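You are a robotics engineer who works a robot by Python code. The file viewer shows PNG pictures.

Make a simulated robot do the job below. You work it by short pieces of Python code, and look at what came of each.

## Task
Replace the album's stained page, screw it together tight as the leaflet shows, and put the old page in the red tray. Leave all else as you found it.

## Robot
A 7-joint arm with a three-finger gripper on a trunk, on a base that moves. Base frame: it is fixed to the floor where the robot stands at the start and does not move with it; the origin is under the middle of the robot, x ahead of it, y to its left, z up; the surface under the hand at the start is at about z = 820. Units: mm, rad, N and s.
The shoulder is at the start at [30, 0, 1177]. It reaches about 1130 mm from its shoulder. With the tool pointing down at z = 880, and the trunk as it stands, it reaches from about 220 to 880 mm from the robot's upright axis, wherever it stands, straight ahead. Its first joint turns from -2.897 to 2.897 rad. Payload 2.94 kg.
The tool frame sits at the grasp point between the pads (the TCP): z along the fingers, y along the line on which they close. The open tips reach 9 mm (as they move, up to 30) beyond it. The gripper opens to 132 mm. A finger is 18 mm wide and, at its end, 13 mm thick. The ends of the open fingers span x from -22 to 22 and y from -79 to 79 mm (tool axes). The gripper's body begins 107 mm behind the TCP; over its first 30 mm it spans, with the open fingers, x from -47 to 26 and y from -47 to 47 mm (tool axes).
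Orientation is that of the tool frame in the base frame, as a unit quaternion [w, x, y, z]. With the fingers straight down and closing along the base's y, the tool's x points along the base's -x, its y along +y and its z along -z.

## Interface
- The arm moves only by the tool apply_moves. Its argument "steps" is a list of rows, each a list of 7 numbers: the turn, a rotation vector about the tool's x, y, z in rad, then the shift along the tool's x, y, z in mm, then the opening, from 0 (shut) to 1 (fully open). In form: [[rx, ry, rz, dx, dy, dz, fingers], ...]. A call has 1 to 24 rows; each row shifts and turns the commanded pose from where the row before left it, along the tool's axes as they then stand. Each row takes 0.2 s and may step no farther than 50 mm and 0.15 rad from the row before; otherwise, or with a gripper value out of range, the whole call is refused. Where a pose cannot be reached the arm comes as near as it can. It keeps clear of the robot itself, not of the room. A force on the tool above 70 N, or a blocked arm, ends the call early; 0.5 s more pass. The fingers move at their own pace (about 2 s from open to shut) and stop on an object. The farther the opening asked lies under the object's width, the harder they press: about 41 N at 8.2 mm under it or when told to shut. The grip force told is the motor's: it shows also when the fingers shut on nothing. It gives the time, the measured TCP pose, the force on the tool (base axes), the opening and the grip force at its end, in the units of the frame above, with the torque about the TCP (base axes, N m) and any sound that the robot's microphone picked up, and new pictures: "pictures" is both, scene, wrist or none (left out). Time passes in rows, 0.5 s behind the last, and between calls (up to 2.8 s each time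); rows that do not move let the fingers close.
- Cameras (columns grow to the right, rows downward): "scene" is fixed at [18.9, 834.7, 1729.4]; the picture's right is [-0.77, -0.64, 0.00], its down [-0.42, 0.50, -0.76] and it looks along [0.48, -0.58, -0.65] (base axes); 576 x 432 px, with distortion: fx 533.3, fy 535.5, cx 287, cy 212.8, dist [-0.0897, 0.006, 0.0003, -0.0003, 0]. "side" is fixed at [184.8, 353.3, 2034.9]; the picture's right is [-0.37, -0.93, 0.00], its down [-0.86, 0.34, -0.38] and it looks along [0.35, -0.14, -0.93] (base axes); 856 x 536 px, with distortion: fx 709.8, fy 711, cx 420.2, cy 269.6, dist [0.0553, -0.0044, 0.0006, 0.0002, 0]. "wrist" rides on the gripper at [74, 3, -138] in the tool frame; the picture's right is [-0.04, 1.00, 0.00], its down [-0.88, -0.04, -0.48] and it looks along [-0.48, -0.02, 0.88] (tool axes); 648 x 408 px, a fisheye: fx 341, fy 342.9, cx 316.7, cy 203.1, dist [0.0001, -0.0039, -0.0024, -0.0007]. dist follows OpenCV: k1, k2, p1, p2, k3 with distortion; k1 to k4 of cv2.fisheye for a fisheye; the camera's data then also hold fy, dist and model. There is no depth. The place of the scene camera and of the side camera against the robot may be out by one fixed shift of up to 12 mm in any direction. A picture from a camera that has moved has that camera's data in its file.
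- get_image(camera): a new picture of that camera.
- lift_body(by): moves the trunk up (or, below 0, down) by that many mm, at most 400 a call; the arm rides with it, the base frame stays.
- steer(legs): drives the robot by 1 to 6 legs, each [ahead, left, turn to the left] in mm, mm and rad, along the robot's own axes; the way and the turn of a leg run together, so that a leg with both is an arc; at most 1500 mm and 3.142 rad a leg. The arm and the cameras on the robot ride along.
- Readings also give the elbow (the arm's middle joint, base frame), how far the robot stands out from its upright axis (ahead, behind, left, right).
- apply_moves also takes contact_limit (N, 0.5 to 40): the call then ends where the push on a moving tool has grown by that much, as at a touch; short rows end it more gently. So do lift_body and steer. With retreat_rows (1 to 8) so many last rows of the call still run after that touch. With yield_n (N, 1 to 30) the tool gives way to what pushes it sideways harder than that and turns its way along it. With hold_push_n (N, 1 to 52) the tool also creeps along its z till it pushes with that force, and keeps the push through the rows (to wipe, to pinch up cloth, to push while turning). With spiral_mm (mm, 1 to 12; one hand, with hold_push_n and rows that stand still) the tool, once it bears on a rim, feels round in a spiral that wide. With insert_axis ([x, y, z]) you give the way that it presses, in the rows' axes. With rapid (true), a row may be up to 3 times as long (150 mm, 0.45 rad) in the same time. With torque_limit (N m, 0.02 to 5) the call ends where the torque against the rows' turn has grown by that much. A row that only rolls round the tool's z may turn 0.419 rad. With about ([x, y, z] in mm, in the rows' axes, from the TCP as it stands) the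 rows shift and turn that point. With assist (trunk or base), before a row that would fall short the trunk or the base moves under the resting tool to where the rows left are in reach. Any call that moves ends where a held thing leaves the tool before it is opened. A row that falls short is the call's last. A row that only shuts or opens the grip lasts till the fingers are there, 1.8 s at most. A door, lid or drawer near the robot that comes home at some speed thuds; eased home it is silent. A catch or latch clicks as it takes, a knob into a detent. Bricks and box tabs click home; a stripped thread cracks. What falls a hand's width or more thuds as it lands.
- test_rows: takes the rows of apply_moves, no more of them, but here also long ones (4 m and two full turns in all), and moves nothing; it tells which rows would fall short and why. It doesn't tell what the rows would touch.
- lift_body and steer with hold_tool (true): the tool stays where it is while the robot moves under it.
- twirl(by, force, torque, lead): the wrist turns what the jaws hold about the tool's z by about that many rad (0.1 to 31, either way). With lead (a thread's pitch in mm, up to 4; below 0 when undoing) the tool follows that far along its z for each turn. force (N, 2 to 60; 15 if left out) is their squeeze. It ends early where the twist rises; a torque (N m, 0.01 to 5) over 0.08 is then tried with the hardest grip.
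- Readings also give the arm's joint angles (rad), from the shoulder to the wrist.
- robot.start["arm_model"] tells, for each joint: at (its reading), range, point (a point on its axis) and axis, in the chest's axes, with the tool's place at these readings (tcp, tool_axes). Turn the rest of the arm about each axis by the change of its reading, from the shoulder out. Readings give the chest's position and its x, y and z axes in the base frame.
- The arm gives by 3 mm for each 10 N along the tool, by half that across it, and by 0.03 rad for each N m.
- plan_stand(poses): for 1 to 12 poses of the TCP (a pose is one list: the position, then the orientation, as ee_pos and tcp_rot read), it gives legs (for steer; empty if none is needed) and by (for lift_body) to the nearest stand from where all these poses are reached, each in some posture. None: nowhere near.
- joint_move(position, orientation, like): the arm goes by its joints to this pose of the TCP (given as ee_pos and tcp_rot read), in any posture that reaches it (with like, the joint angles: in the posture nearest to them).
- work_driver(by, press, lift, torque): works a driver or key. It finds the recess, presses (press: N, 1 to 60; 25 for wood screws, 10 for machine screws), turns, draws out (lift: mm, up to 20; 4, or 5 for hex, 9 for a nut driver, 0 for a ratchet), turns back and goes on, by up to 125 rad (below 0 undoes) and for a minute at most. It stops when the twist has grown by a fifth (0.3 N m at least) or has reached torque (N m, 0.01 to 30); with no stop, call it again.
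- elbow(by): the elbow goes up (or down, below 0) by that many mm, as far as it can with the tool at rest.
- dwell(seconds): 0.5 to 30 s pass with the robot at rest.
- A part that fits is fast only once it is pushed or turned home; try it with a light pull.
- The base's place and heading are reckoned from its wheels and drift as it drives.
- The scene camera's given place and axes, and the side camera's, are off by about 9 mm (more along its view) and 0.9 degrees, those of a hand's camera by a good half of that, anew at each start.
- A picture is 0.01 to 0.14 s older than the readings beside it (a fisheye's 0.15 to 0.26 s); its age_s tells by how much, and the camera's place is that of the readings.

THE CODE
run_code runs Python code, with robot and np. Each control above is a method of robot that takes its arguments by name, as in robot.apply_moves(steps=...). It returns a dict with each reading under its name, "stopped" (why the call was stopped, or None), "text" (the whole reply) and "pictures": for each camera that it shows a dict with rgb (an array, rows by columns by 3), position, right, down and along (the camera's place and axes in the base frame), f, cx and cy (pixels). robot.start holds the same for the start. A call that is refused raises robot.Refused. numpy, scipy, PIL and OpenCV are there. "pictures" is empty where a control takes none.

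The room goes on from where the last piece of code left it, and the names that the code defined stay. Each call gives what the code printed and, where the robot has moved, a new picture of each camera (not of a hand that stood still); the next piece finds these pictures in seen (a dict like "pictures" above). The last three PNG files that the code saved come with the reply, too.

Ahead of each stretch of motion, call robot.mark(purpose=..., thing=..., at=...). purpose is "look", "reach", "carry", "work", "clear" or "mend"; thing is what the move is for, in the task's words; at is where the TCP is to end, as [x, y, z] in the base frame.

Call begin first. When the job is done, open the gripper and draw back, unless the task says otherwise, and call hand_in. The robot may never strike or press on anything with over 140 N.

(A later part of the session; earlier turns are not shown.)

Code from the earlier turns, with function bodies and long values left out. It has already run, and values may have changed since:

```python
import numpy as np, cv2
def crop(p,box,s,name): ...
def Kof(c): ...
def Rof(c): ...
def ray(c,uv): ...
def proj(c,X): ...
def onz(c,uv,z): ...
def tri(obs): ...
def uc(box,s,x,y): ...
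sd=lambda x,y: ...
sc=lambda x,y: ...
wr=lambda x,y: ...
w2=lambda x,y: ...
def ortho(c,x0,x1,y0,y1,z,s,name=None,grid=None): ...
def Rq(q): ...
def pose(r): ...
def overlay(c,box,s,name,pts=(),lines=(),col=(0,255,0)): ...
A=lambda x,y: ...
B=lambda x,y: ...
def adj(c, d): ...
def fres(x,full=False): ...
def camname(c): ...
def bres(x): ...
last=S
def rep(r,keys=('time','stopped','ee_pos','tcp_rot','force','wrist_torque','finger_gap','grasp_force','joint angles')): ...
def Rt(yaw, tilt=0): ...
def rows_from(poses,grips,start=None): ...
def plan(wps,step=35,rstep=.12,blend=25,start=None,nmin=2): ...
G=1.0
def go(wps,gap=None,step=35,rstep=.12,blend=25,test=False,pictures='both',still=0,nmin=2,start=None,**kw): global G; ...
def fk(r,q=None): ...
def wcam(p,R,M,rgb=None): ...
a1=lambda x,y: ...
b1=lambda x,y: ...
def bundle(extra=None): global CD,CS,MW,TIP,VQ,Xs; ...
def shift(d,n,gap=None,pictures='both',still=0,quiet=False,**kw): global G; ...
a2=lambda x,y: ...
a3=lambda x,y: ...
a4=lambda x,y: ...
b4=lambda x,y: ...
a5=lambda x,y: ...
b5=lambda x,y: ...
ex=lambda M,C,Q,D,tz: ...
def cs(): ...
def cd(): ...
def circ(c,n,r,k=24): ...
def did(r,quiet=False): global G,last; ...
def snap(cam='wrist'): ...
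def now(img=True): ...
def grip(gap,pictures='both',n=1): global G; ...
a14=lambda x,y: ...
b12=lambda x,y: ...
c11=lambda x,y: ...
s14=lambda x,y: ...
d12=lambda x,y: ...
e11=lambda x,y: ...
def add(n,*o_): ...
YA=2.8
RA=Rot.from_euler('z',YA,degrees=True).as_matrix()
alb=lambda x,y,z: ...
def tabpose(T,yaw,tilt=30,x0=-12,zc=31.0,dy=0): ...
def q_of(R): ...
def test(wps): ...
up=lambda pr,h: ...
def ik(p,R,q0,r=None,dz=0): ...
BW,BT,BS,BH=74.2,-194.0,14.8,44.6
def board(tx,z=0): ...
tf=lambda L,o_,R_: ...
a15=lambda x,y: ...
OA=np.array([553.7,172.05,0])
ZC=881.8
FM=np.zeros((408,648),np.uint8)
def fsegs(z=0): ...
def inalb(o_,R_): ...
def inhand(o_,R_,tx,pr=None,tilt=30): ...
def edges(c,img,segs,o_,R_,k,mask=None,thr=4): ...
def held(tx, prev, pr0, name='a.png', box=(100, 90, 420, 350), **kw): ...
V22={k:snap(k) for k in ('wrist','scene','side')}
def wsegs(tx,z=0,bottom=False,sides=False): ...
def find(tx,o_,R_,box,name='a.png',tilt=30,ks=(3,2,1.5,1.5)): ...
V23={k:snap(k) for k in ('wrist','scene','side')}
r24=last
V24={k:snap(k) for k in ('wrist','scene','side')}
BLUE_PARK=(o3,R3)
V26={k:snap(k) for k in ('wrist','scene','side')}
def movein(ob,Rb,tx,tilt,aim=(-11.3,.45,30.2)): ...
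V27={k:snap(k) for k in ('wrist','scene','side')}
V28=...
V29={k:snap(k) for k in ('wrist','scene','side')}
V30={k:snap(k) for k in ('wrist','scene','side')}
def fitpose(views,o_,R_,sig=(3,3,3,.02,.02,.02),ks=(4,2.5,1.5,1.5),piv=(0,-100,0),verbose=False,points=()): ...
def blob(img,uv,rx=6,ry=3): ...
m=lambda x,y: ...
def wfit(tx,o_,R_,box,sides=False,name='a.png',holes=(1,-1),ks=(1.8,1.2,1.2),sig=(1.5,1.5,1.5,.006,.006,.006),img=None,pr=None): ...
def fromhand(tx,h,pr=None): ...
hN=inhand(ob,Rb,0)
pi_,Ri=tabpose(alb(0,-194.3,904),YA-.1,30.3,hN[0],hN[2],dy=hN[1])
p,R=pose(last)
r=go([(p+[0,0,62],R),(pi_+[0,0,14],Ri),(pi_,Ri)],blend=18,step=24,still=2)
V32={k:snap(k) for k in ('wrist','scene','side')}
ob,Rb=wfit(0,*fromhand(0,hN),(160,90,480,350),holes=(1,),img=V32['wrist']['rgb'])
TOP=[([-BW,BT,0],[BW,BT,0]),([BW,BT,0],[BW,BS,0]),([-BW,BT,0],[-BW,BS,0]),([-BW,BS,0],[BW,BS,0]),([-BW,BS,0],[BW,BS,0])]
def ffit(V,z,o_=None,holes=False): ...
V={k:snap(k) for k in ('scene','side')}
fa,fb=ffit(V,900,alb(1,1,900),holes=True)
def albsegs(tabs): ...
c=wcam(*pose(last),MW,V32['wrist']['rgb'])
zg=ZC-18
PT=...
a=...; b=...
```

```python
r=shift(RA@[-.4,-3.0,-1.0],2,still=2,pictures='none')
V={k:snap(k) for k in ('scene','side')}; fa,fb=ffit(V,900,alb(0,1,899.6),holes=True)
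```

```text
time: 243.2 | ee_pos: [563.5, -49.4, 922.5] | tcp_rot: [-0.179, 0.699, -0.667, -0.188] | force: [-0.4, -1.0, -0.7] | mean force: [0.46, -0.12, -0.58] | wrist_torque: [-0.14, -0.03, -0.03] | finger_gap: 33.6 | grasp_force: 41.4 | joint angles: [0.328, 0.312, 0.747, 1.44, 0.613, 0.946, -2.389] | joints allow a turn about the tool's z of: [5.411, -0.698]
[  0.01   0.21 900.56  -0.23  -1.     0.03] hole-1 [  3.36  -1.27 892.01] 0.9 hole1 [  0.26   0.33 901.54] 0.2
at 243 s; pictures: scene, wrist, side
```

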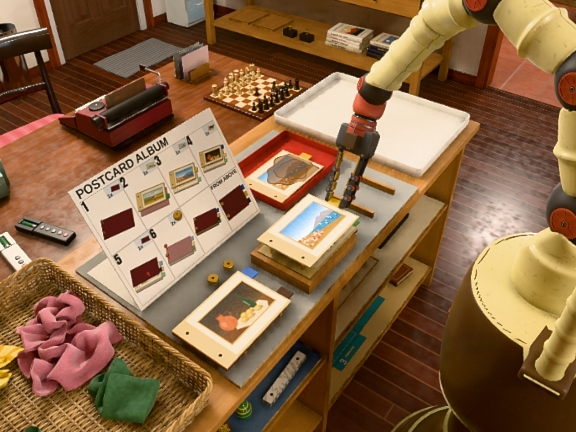

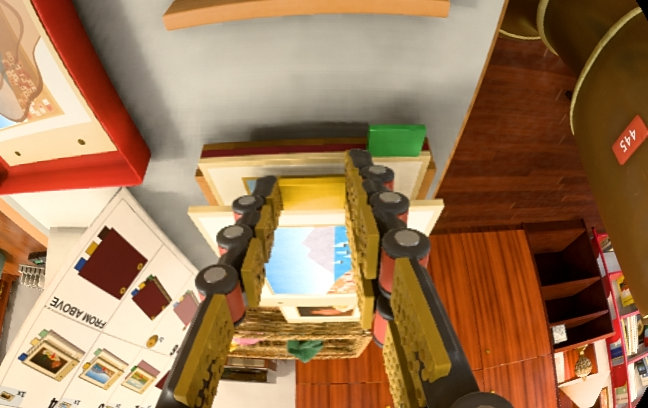

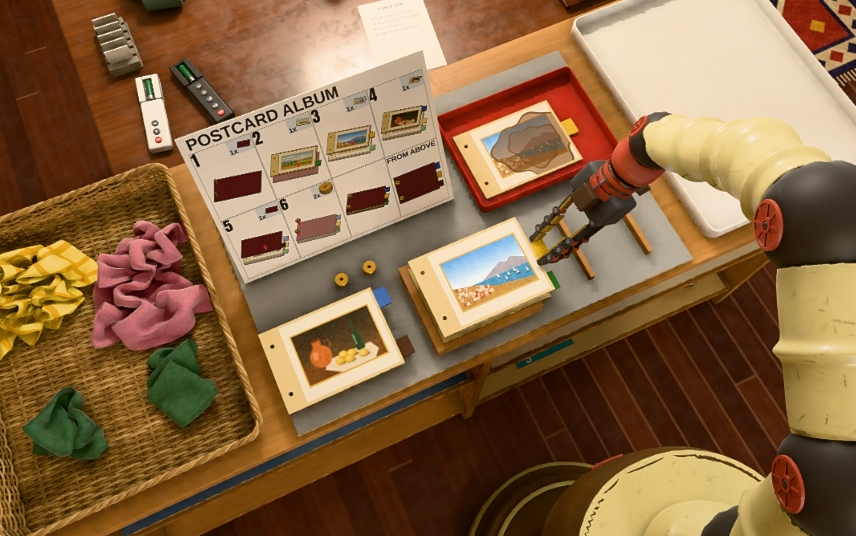

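```python
r=shift([0,0,-10],8,contact_limit=2,still=2)
V={k:snap(k) for k in ('scene','side','wrist')}; z=900.5-(922.5-r['ee_pos'][2]); fa,fb=ffit(V,z,alb(0,.4,z))
crop(V['scene'],(240,180,390,300),8,'a.png'); crop(V['side'],(390,200,570,360),6,'b.png'); crop(V['wrist'],(160,90,480,350),4,'c.png')
```

```text
time: 245.4 | ee_pos: [563.5, -49.8, 912.6] | tcp_rot: [-0.179, 0.7, -0.666, -0.187] | force: [-0.1, 0.7, -1.4] | mean force: [0.06, 0.54, -0.55] | wrist_torque: [-0.07, -0.02, 0.02] | finger_gap: 33.6 | grasp_force: 41.1 | joint angles: [0.33, 0.328, 0.754, 1.431, 0.62, 0.934, -2.402] | joints allow a turn about the tool's z of: [5.411, -0.698]
[ -0.2   -0.46 890.51  -0.22  -1.17   0.06]
at 245 s; pictures: scene, wrist, side, a.png, b.png, c.png
```

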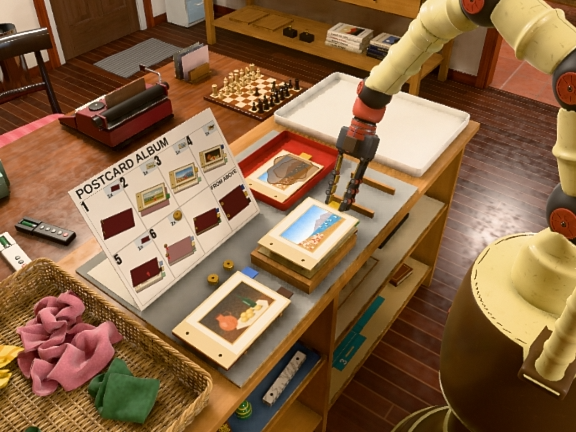

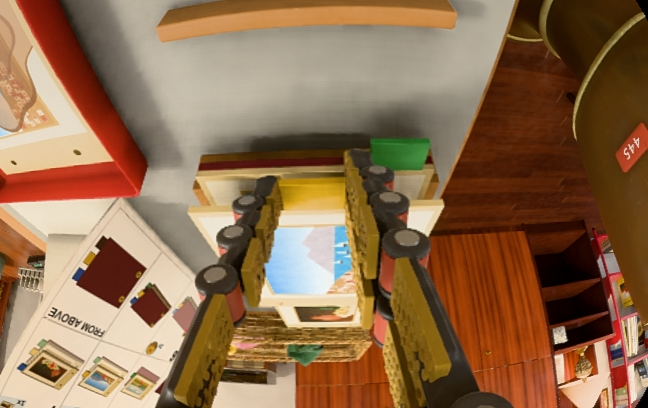

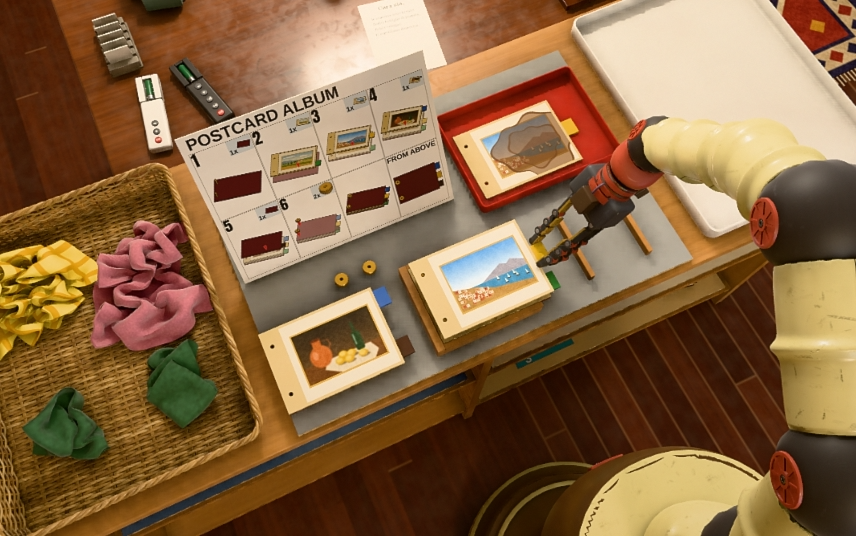

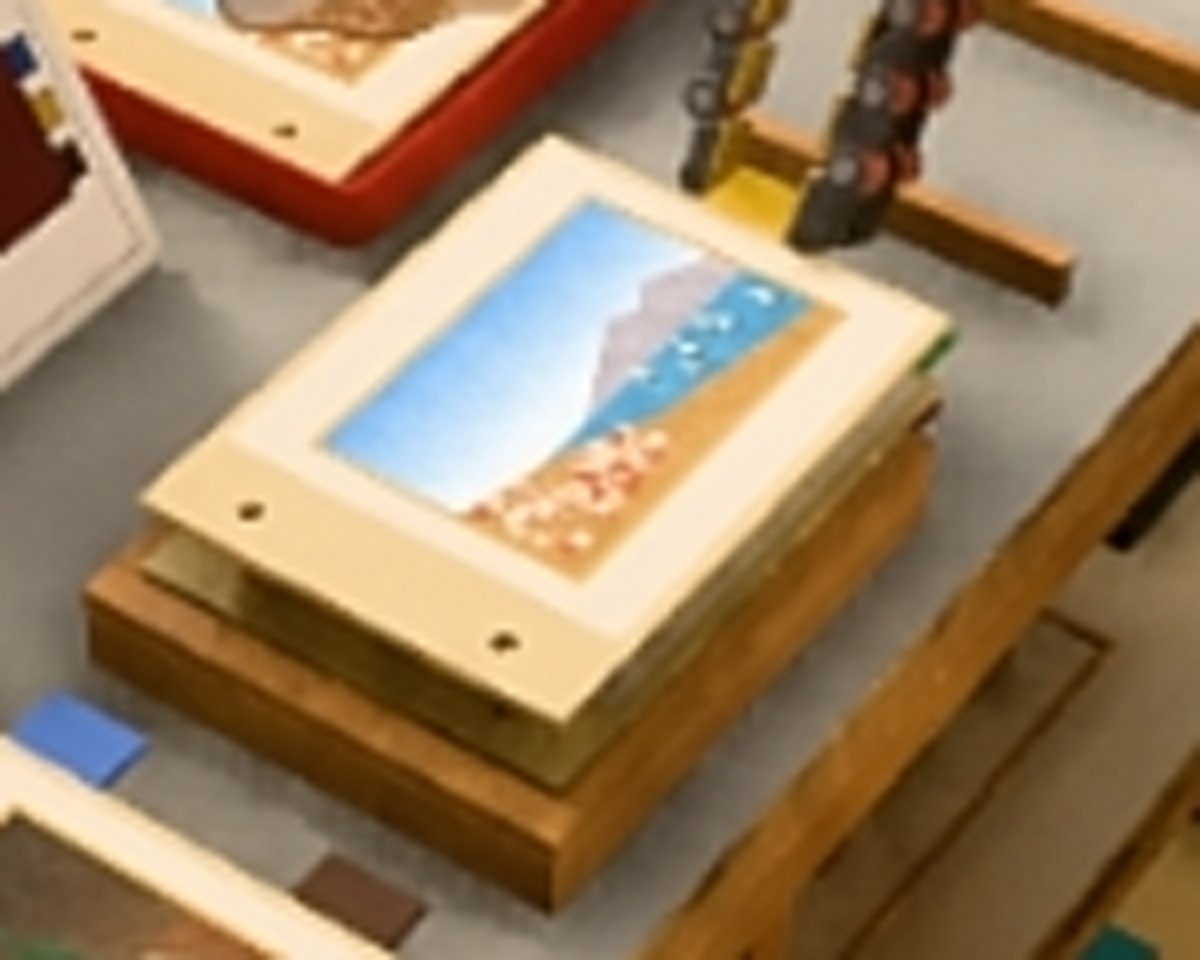

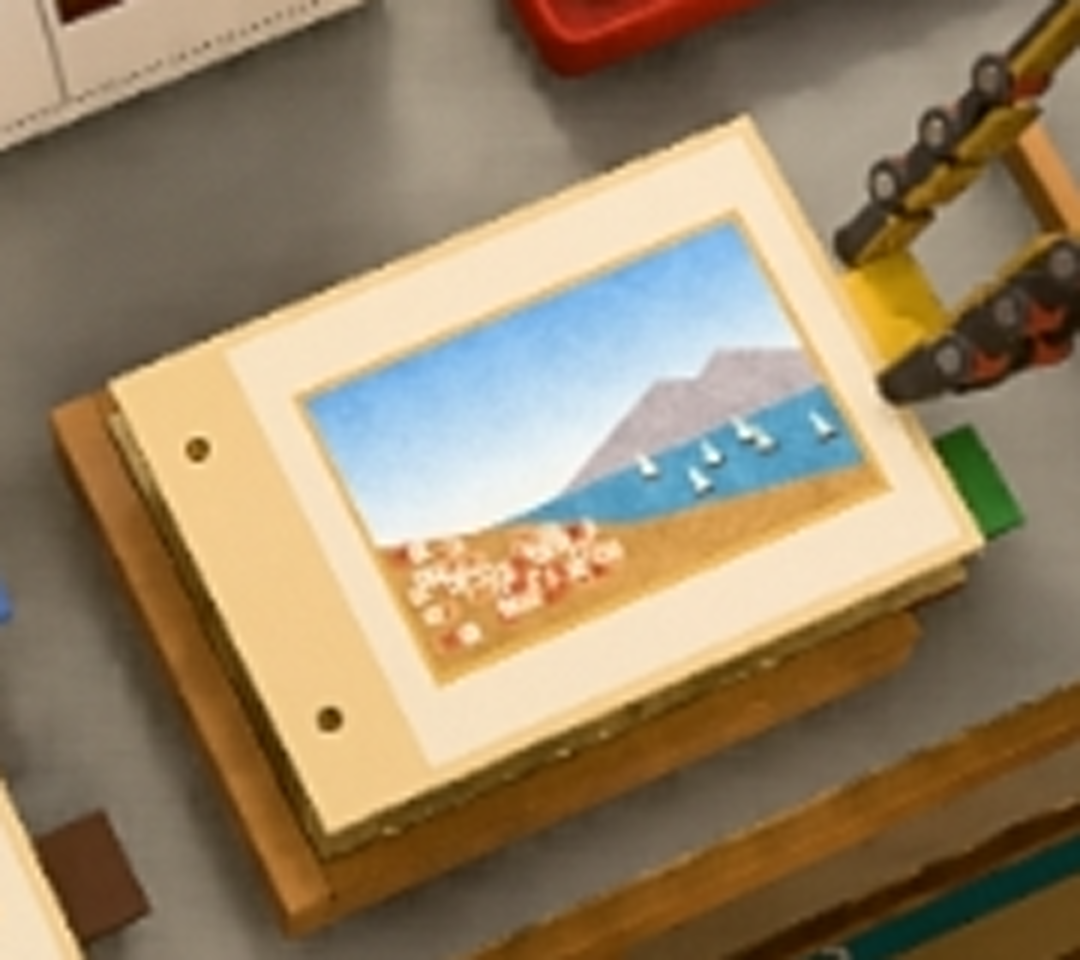

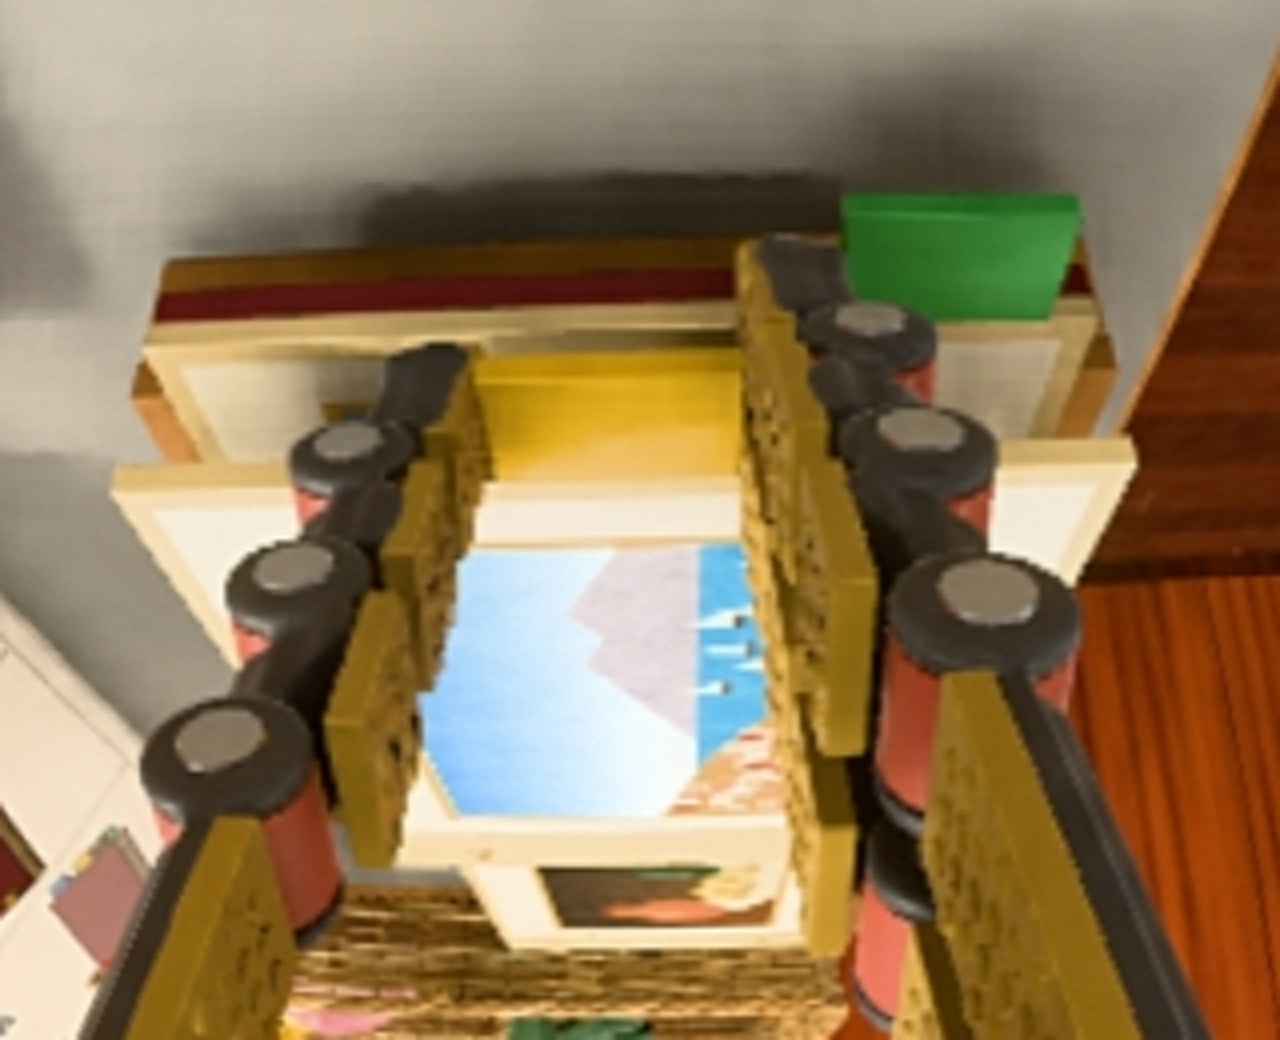

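```python
def lower(fast,slow,side=(0,0),limit=3.5,nf=None):
    R=pose(last)[1]; nf=nf or max(1,int(np.ceil(fast/2.5)))
    v=R.T@(RA@np.array([side[0],side[1],-fast]))/nf; w=R.T@np.array([0,0,-1.])
    return did(robot.apply_moves(steps=[[0,0,0,*map(float,v),G]]*nf+[[0,0,0,*map(float,w),G]]*slow,contact_limit=limit,pictures='none'))
r=lower(17,8,(0,.7))
V={k:snap(k) for k in ('scene','side','wrist')}; z=900.5-(922.5-r['ee_pos'][2]); fa,fb=ffit(V,z,alb(0,.4,z))
crop(V['scene'],(240,180,390,300),8,'a.png'); crop(V['wrist'],(160,90,480,350),4,'c.png')
```

```text
time: 248.7 | ee_pos: [563.9, -48.6, 890.1] | tcp_rot: [-0.182, 0.697, -0.668, -0.186] | force: [0.1, 0.1, 0.3] | wrist_torque: [-0.08, 0.09, 0.02] | finger_gap: 33.6 | grasp_force: 41.0 | joint angles: [0.33, 0.358, 0.773, 1.415, 0.641, 0.906, -2.426] | joints allow a turn about the tool's z of: [5.411, -0.524] | stopped in row 14: the force on the tool changed by as much as was asked; the commanded pose now lies on the row's line, as far along as the tool got
[  1.46   0.28 870.83   0.14  -1.2   -0.22]
at 249 s; pictures: scene, wrist, side, a.png, c.png
```

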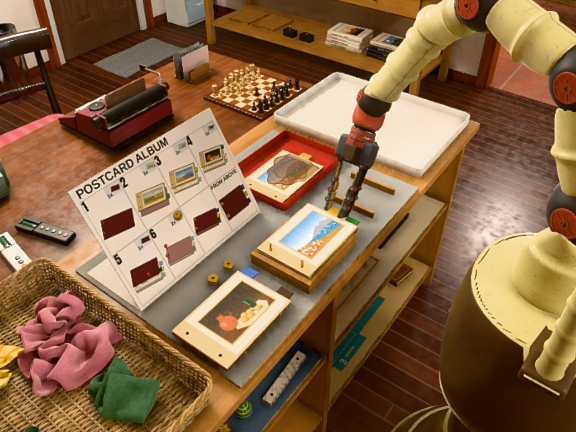

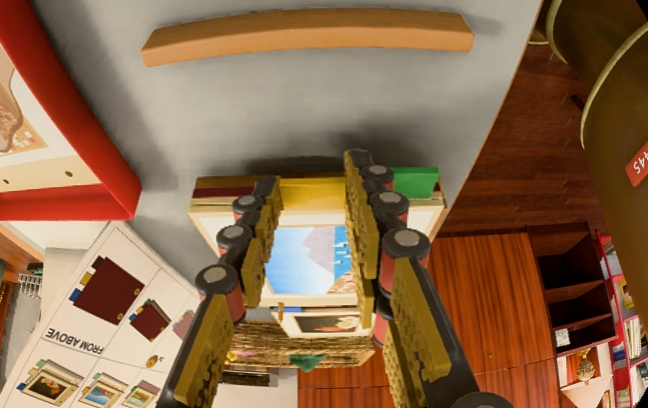

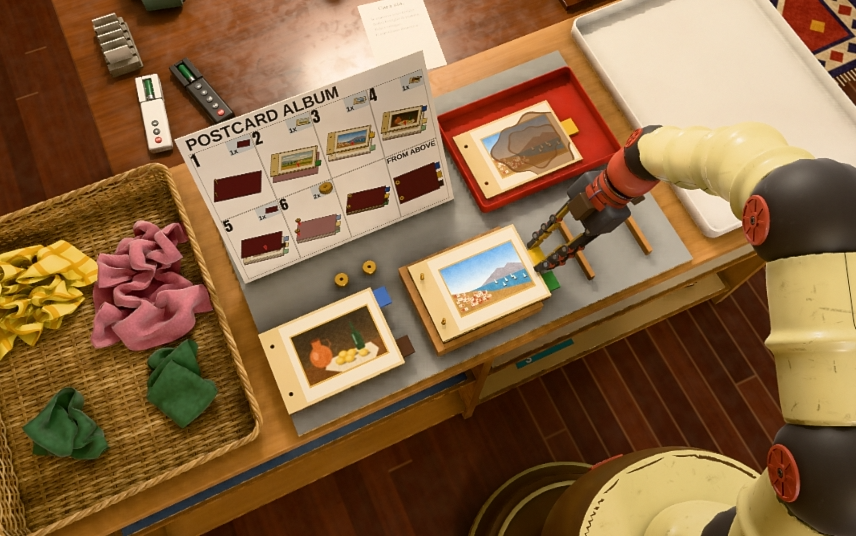

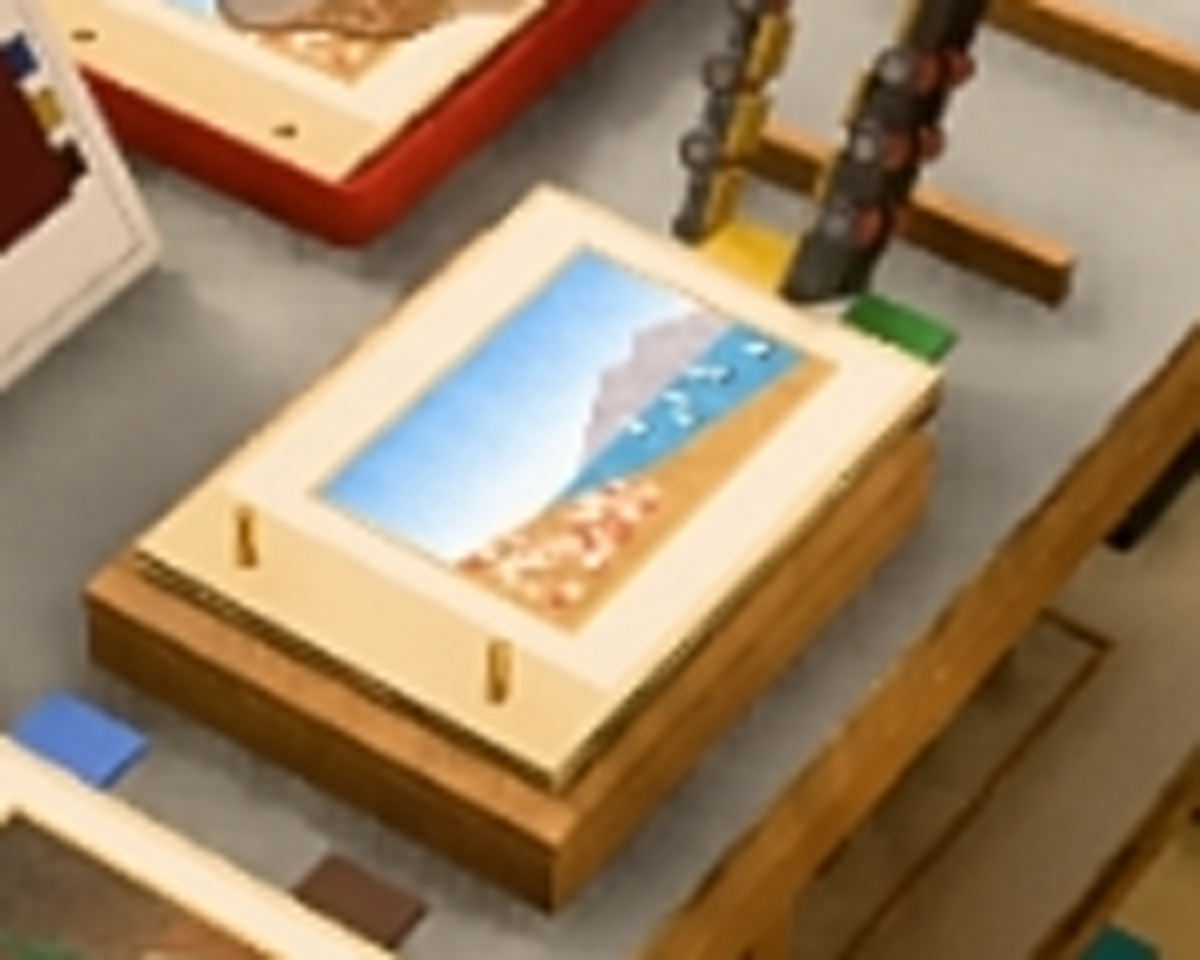

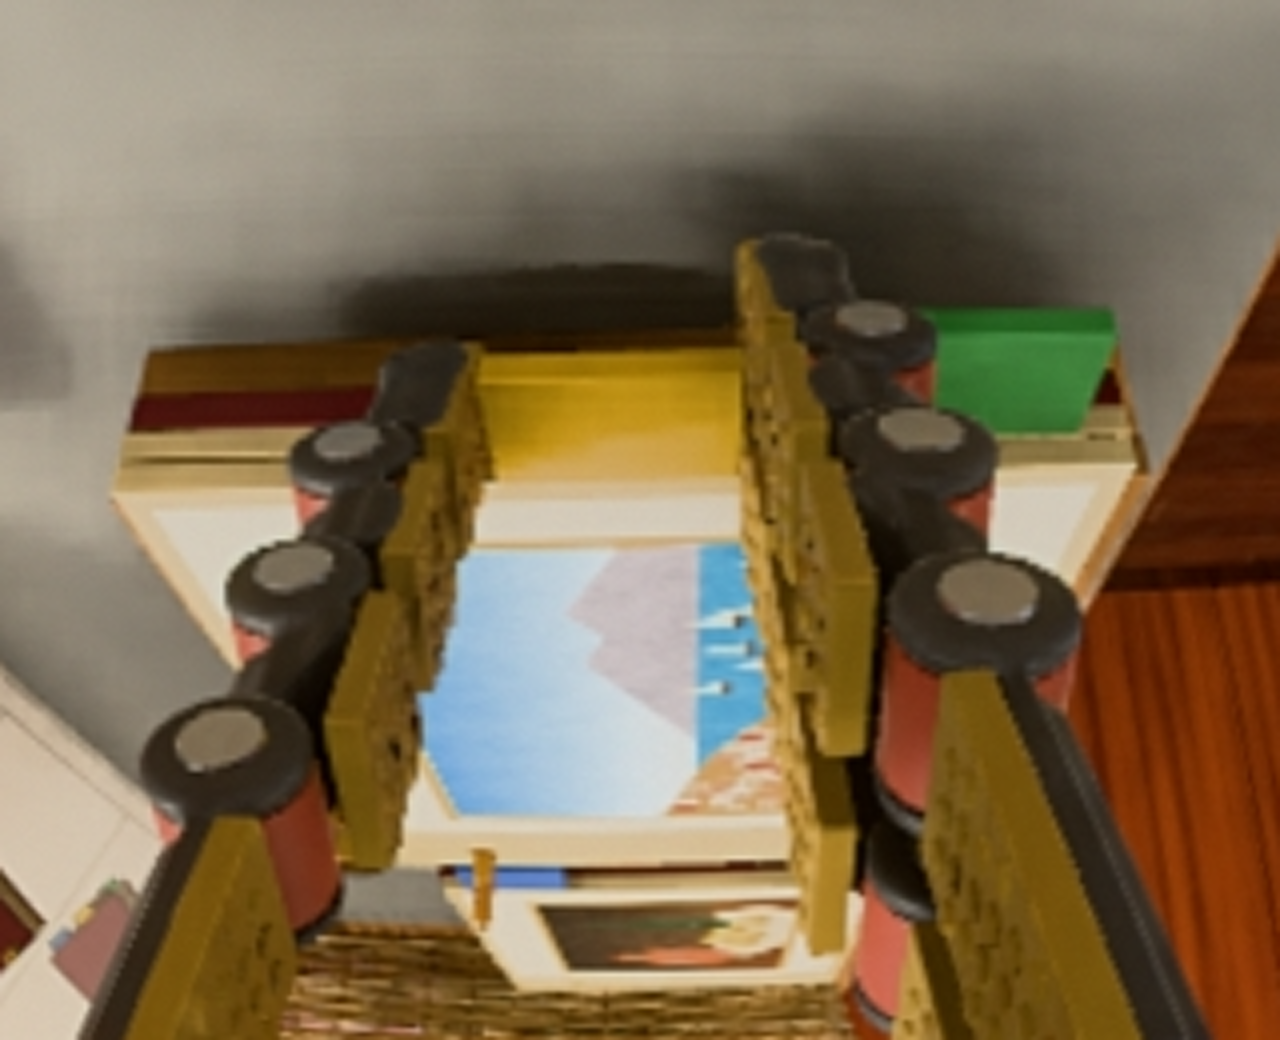

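```python
robot.mark(purpose='clear',thing='new page',at=[564,-50,945])
r=grip(37.3,pictures='none')
pq,Rq_=tabpose(BLUE_PARK[0]+BLUE_PARK[1]@[49.5,BT,0],YA-.05,30,-11.3,30.2)
robot.mark(purpose='reach',thing='top page (blue tab)',at=list(map(float,pq)))
p,R=pose(last)
r=go([(p+[0,-2,58],R),([pq[0],pq[1]-1,948],Rq_),(pq+[0,-1,15],Rq_)],blend=18,step=34,still=1)
r33=last; V33={k:snap(k) for k in ('wrist','scene','side')}
ffit(V33,869.8)
ob,Rb=find(49.5,*BLUE_PARK,(220,90,540,350),ks=(4,2.5,1.5,1.5))
```

```text
time: 249.5 | ee_pos: [564.3, -48.3, 889.6] | tcp_rot: [-0.181, 0.697, -0.668, -0.188] | force: [-1.2, -0.3, 0.8] | mean force: [-0.29, -0.45, 0.56] | wrist_torque: [0.0, 0.0, 0.02] | finger_gap: 37.0 | grasp_force: 0.1 | joint angles: [0.33, 0.36, 0.771, 1.414, 0.641, 0.908, -2.424] | joints allow a turn about the tool's z of: [5.411, -0.524]
time: 253.4 | ee_pos: [599.8, 233.6, 897.5] | tcp_rot: [-0.177, 0.7, -0.666, -0.188] | force: [-0.1, -0.2, -0.7] | wrist_torque: [0.0, 0.02, 0.01] | finger_gap: 37.0 | grasp_force: 0.1 | joint angles: [-0.173, 0.368, 0.77, 1.37, 0.82, 0.742, -2.098] | joints allow a turn about the tool's z of: [5.236, -1.047]
[  0.99   0.41 869.75   0.02  -0.71  -0.06]
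n 143 med res px 0.22 pt res []
album [ -0.77 279.17 862.1   -0.07  -0.06  -0.05] hand [-4.94  0.34 43.36  0.01 -0.21 -0.14]
at 253 s; pictures: scene, wrist, side, a.png
```

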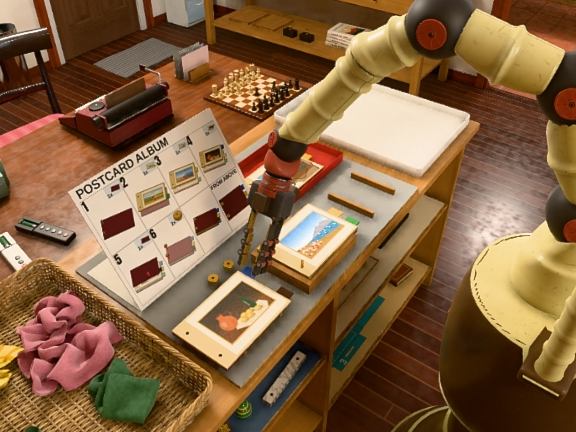

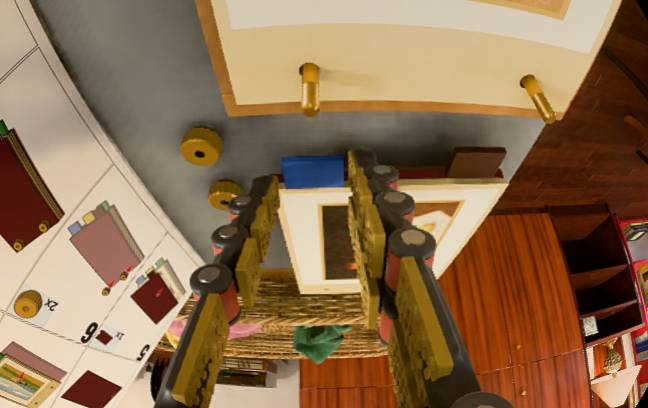

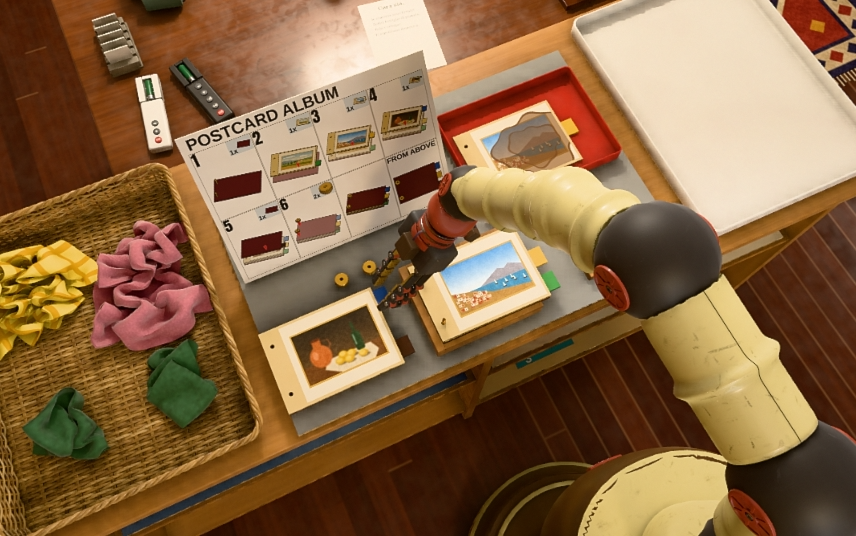

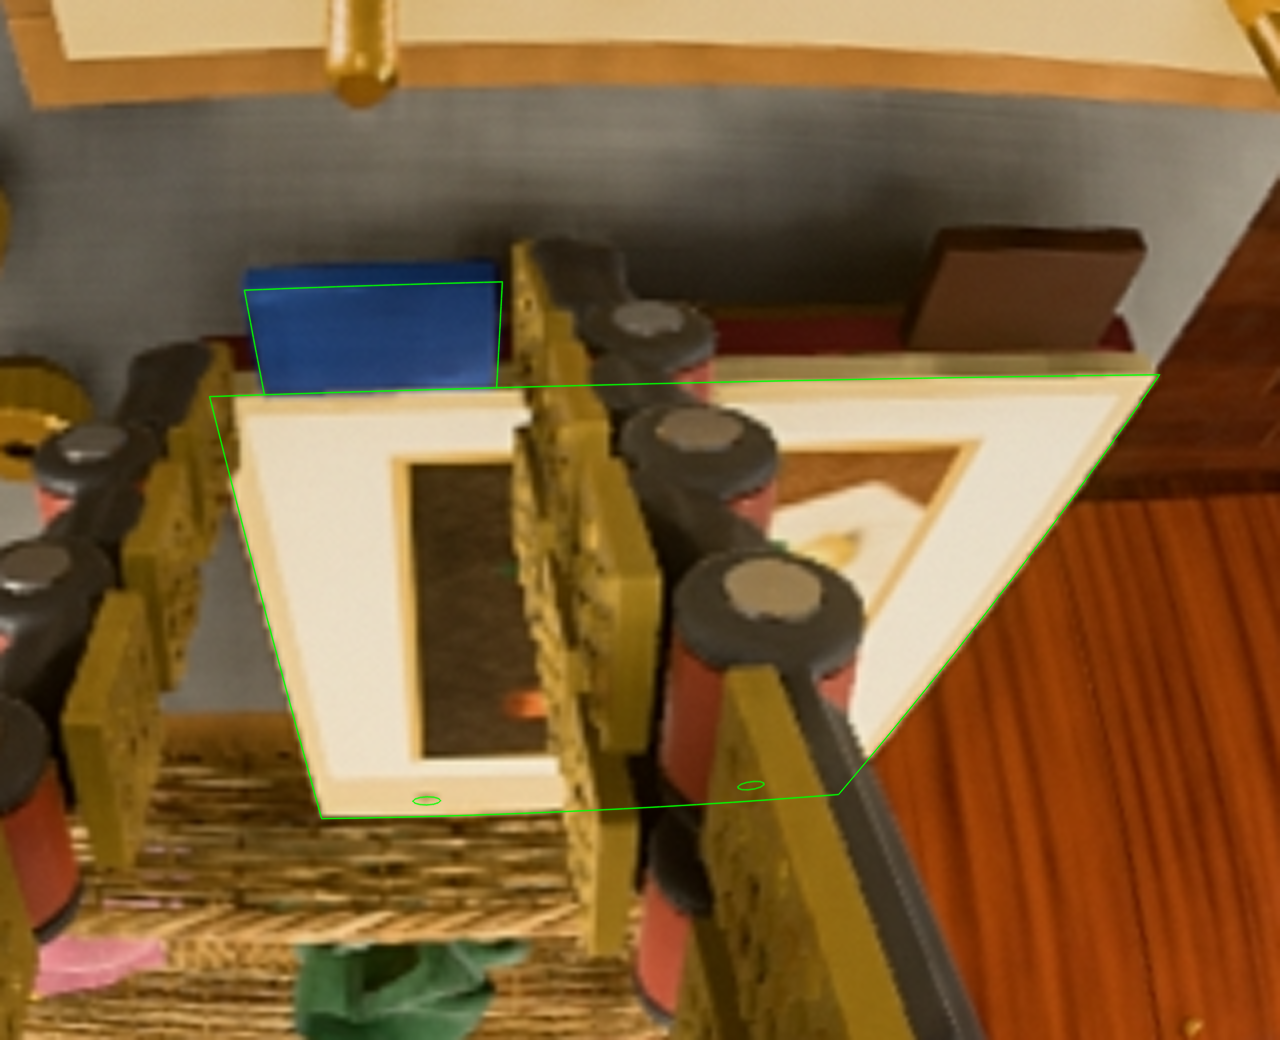

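```python
r=movein(ob,Rb,49.5,30,aim=(-11.3,.2,30.2))
ob,Rb=find(49.5,*fromhand(49.5,[-11,.2,30.8,-.1,-.2,-.1]),(220,90,540,350),name='b.png')
h=inhand(ob,Rb,49.5)
if h[2]<31.4 and abs(h[1])<1.7 and -13.5<h[0]<-9.5:
    r=grip(0,n=2,pictures='none')
    ob,Rb=wfit(49.5,*fromhand(49.5,[h[0],.1,h[2],h[3],h[4],.1]),(220,90,540,350),holes=(1,),ks=(2.5,1.5,1.2))
    hB=inhand(ob,Rb,49.5)
```

```text
time: 255.1 | ee_pos: [599.7, 236.9, 882.9] | tcp_rot: [-0.177, 0.7, -0.666, -0.188] | force: [-0.2, 0.4, 0.4] | wrist_torque: [0.0, 0.02, 0.02] | finger_gap: 37.0 | grasp_force: 0.2 | joint angles: [-0.176, 0.391, 0.78, 1.354, 0.838, 0.73, -2.115] | joints allow a turn about the tool's z of: [5.236, -1.047]
n 131 med res px 0.25 pt res []
album [ -1.54 280.97 861.15  -0.19  -0.03   0.08] hand [-10.72   0.8   30.51  -0.11  -0.18  -0.01]
time: 256.5 | ee_pos: [599.9, 237.2, 883.2] | tcp_rot: [-0.177, 0.7, -0.666, -0.188] | force: [-0.4, -0.5, 0.2] | mean force: [-0.29, -0.08, 0.25] | wrist_torque: [0.03, 0.02, 0.02] | finger_gap: 34.2 | grasp_force: 40.7 | joint angles: [-0.176, 0.393, 0.78, 1.353, 0.834, 0.73, -2.112] | joints allow a turn about the tool's z of: [5.236, -1.047]
n 143 med res px 0.15 pt res [-1.28 -0.02]
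album [ -0.56 283.62 861.32  -0.01   0.83   0.22] hand [-12.14  -0.46  33.03   0.07   0.68   0.13]
at 257 s; pictures: scene, wrist, side, b.png, a.png
```

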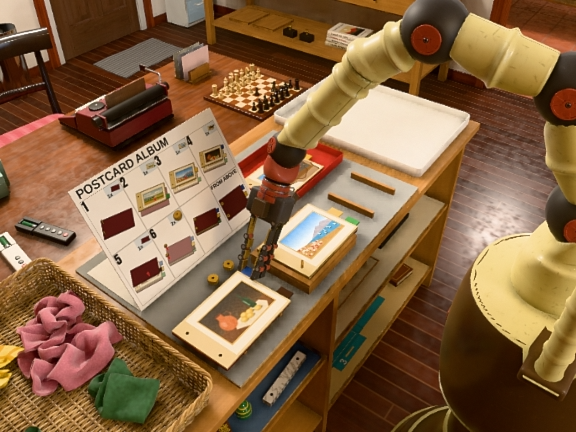

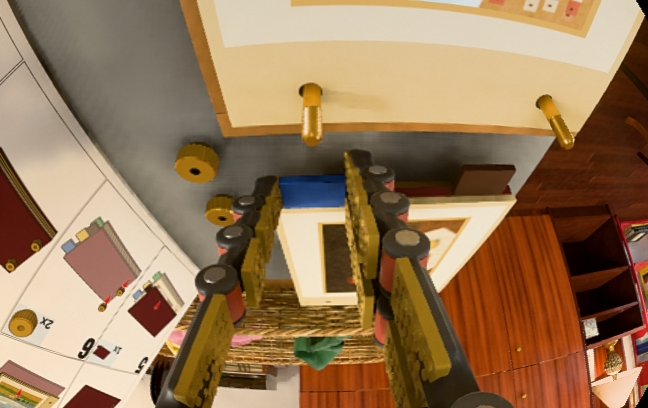

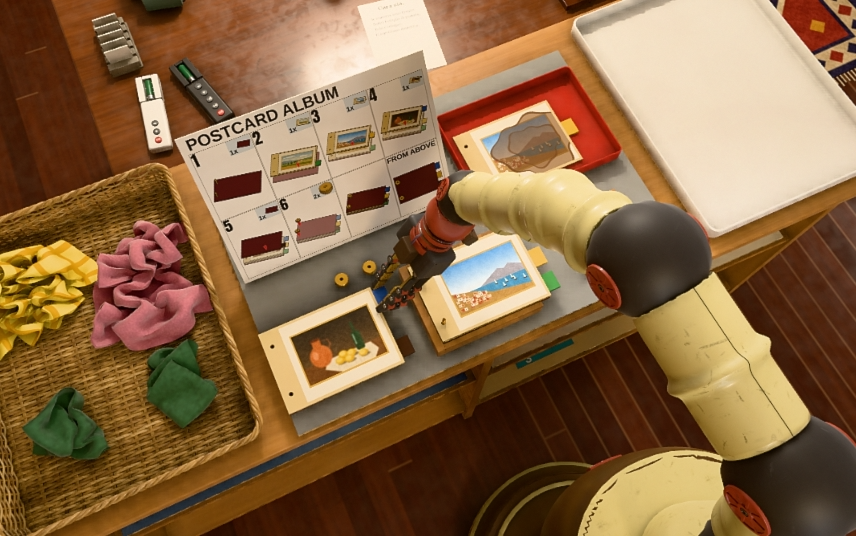

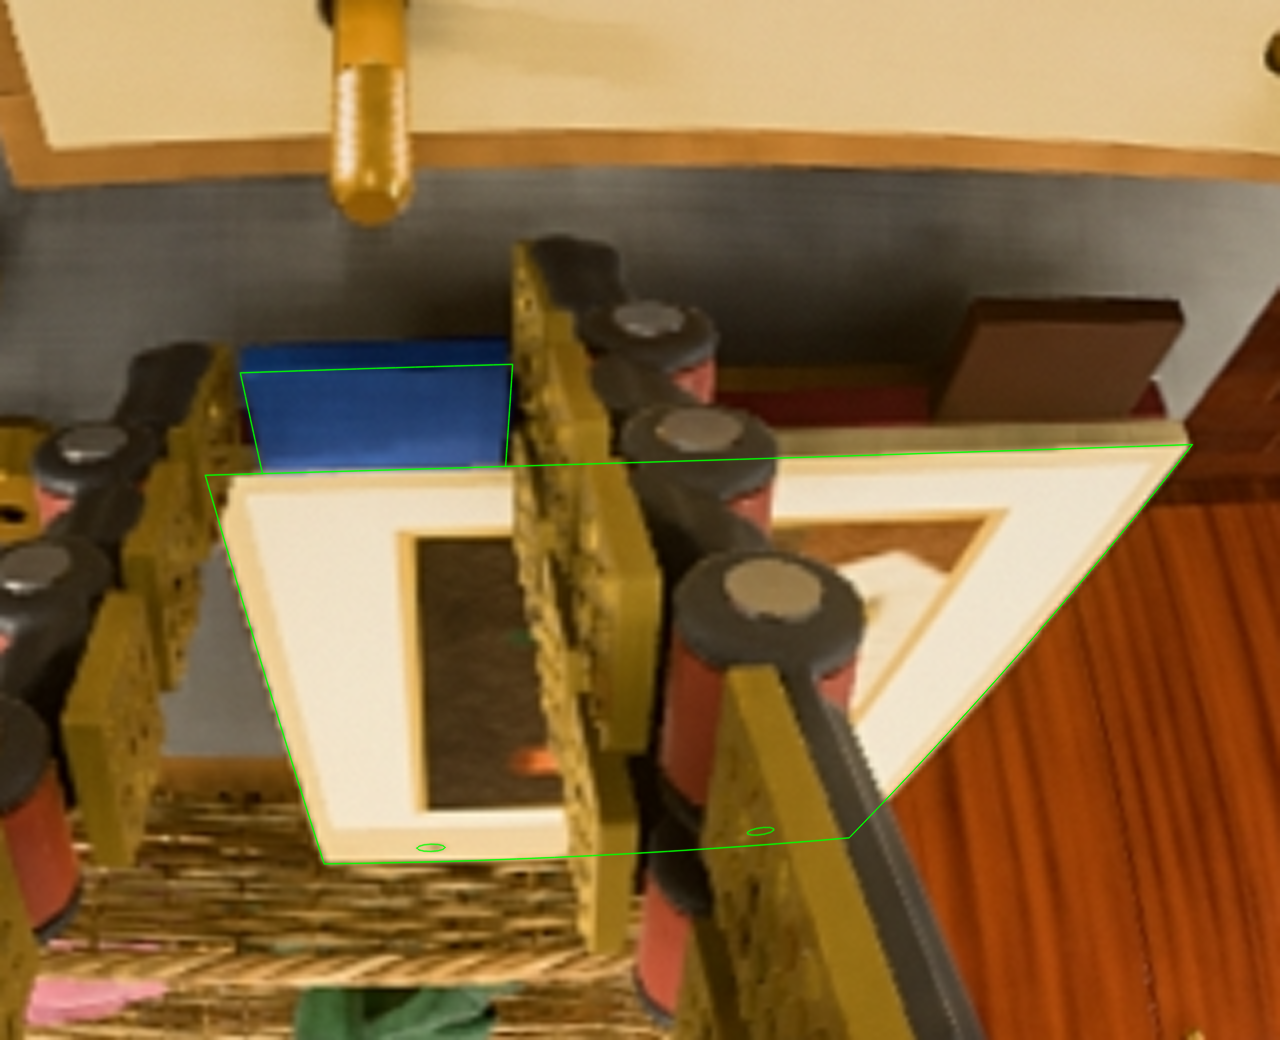

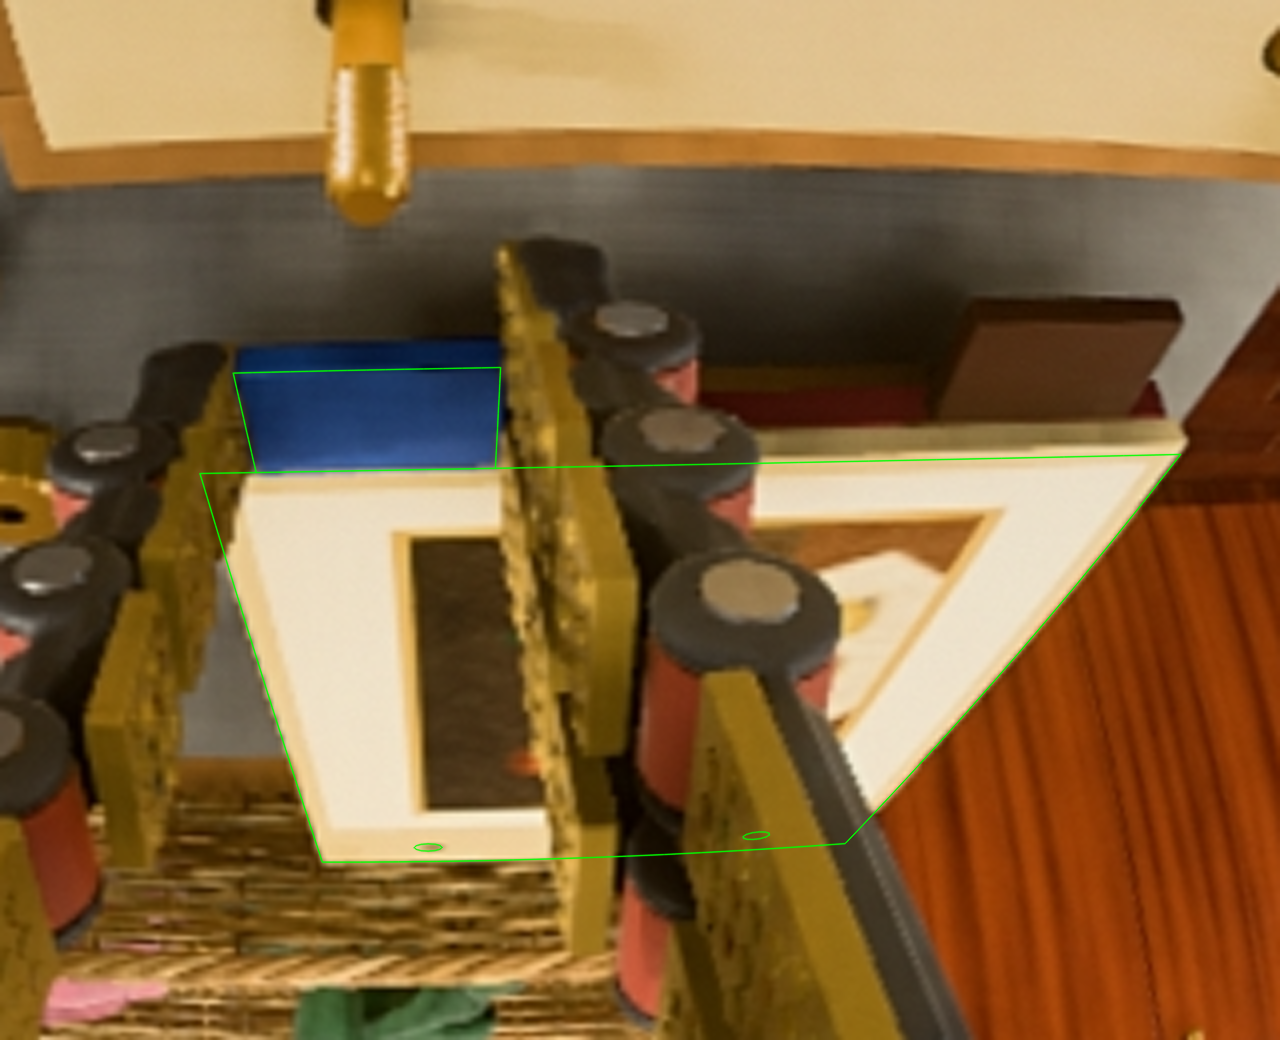

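```python
pt_,Rt_=pose(r24); pt_=np.array([614.8,-46.8,925.3]); Rt_=Rt(90+YA-.05,30)
robot.mark(purpose='carry',thing='top page (blue tab)',at=[614.8,-46.5,896])
p,R=pose(last)
r=go([(p+[0,0,68],R),(pt_+[0,0,16],Rt_),(pt_,Rt_)],blend=16,step=24,still=2)
V={k:snap(k) for k in ('scene','side','wrist')}; fa,fb=ffit(V,902,alb(0,1,902),holes=True); fa,fb=ffit(V,902,fa,holes=True)
overlay({**CD,'rgb':V['side']['rgb']},(390,200,570,360),6,'b.png',lines=tf(board(49.5),fa,fb))
overlay({**CS,'rgb':V['scene']['rgb']},(240,180,390,300),8,'a.png',lines=tf(board(49.5),fa,fb));
```

```text
time: 261.5 | ee_pos: [615.3, -46.6, 925.9] | tcp_rot: [-0.181, 0.7, -0.666, -0.184] | force: [0.1, 0.3, -0.1] | mean force: [0.04, -0.14, -0.85] | wrist_torque: [-0.13, -0.05, -0.04] | finger_gap: 34.2 | grasp_force: 41.2 | joint angles: [0.298, 0.394, 0.719, 1.302, 0.597, 0.997, -2.32] | joints allow a turn about the tool's z of: [5.236, -0.698]
[ -1.33   0.25 904.13  -0.16  -1.44   0.48] hole-1 [  1.41  -1.36 896.87] 0.7 hole1 [ -1.46   0.83 906.09] 0.1
[ -1.33   0.25 904.14  -0.16  -1.44   0.48] hole-1 [  1.41  -1.36 896.87] 0.7 hole1 [ -1.46   0.83 906.09] 0.1
at 262 s; pictures: scene, wrist, side, b.png, a.png
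```

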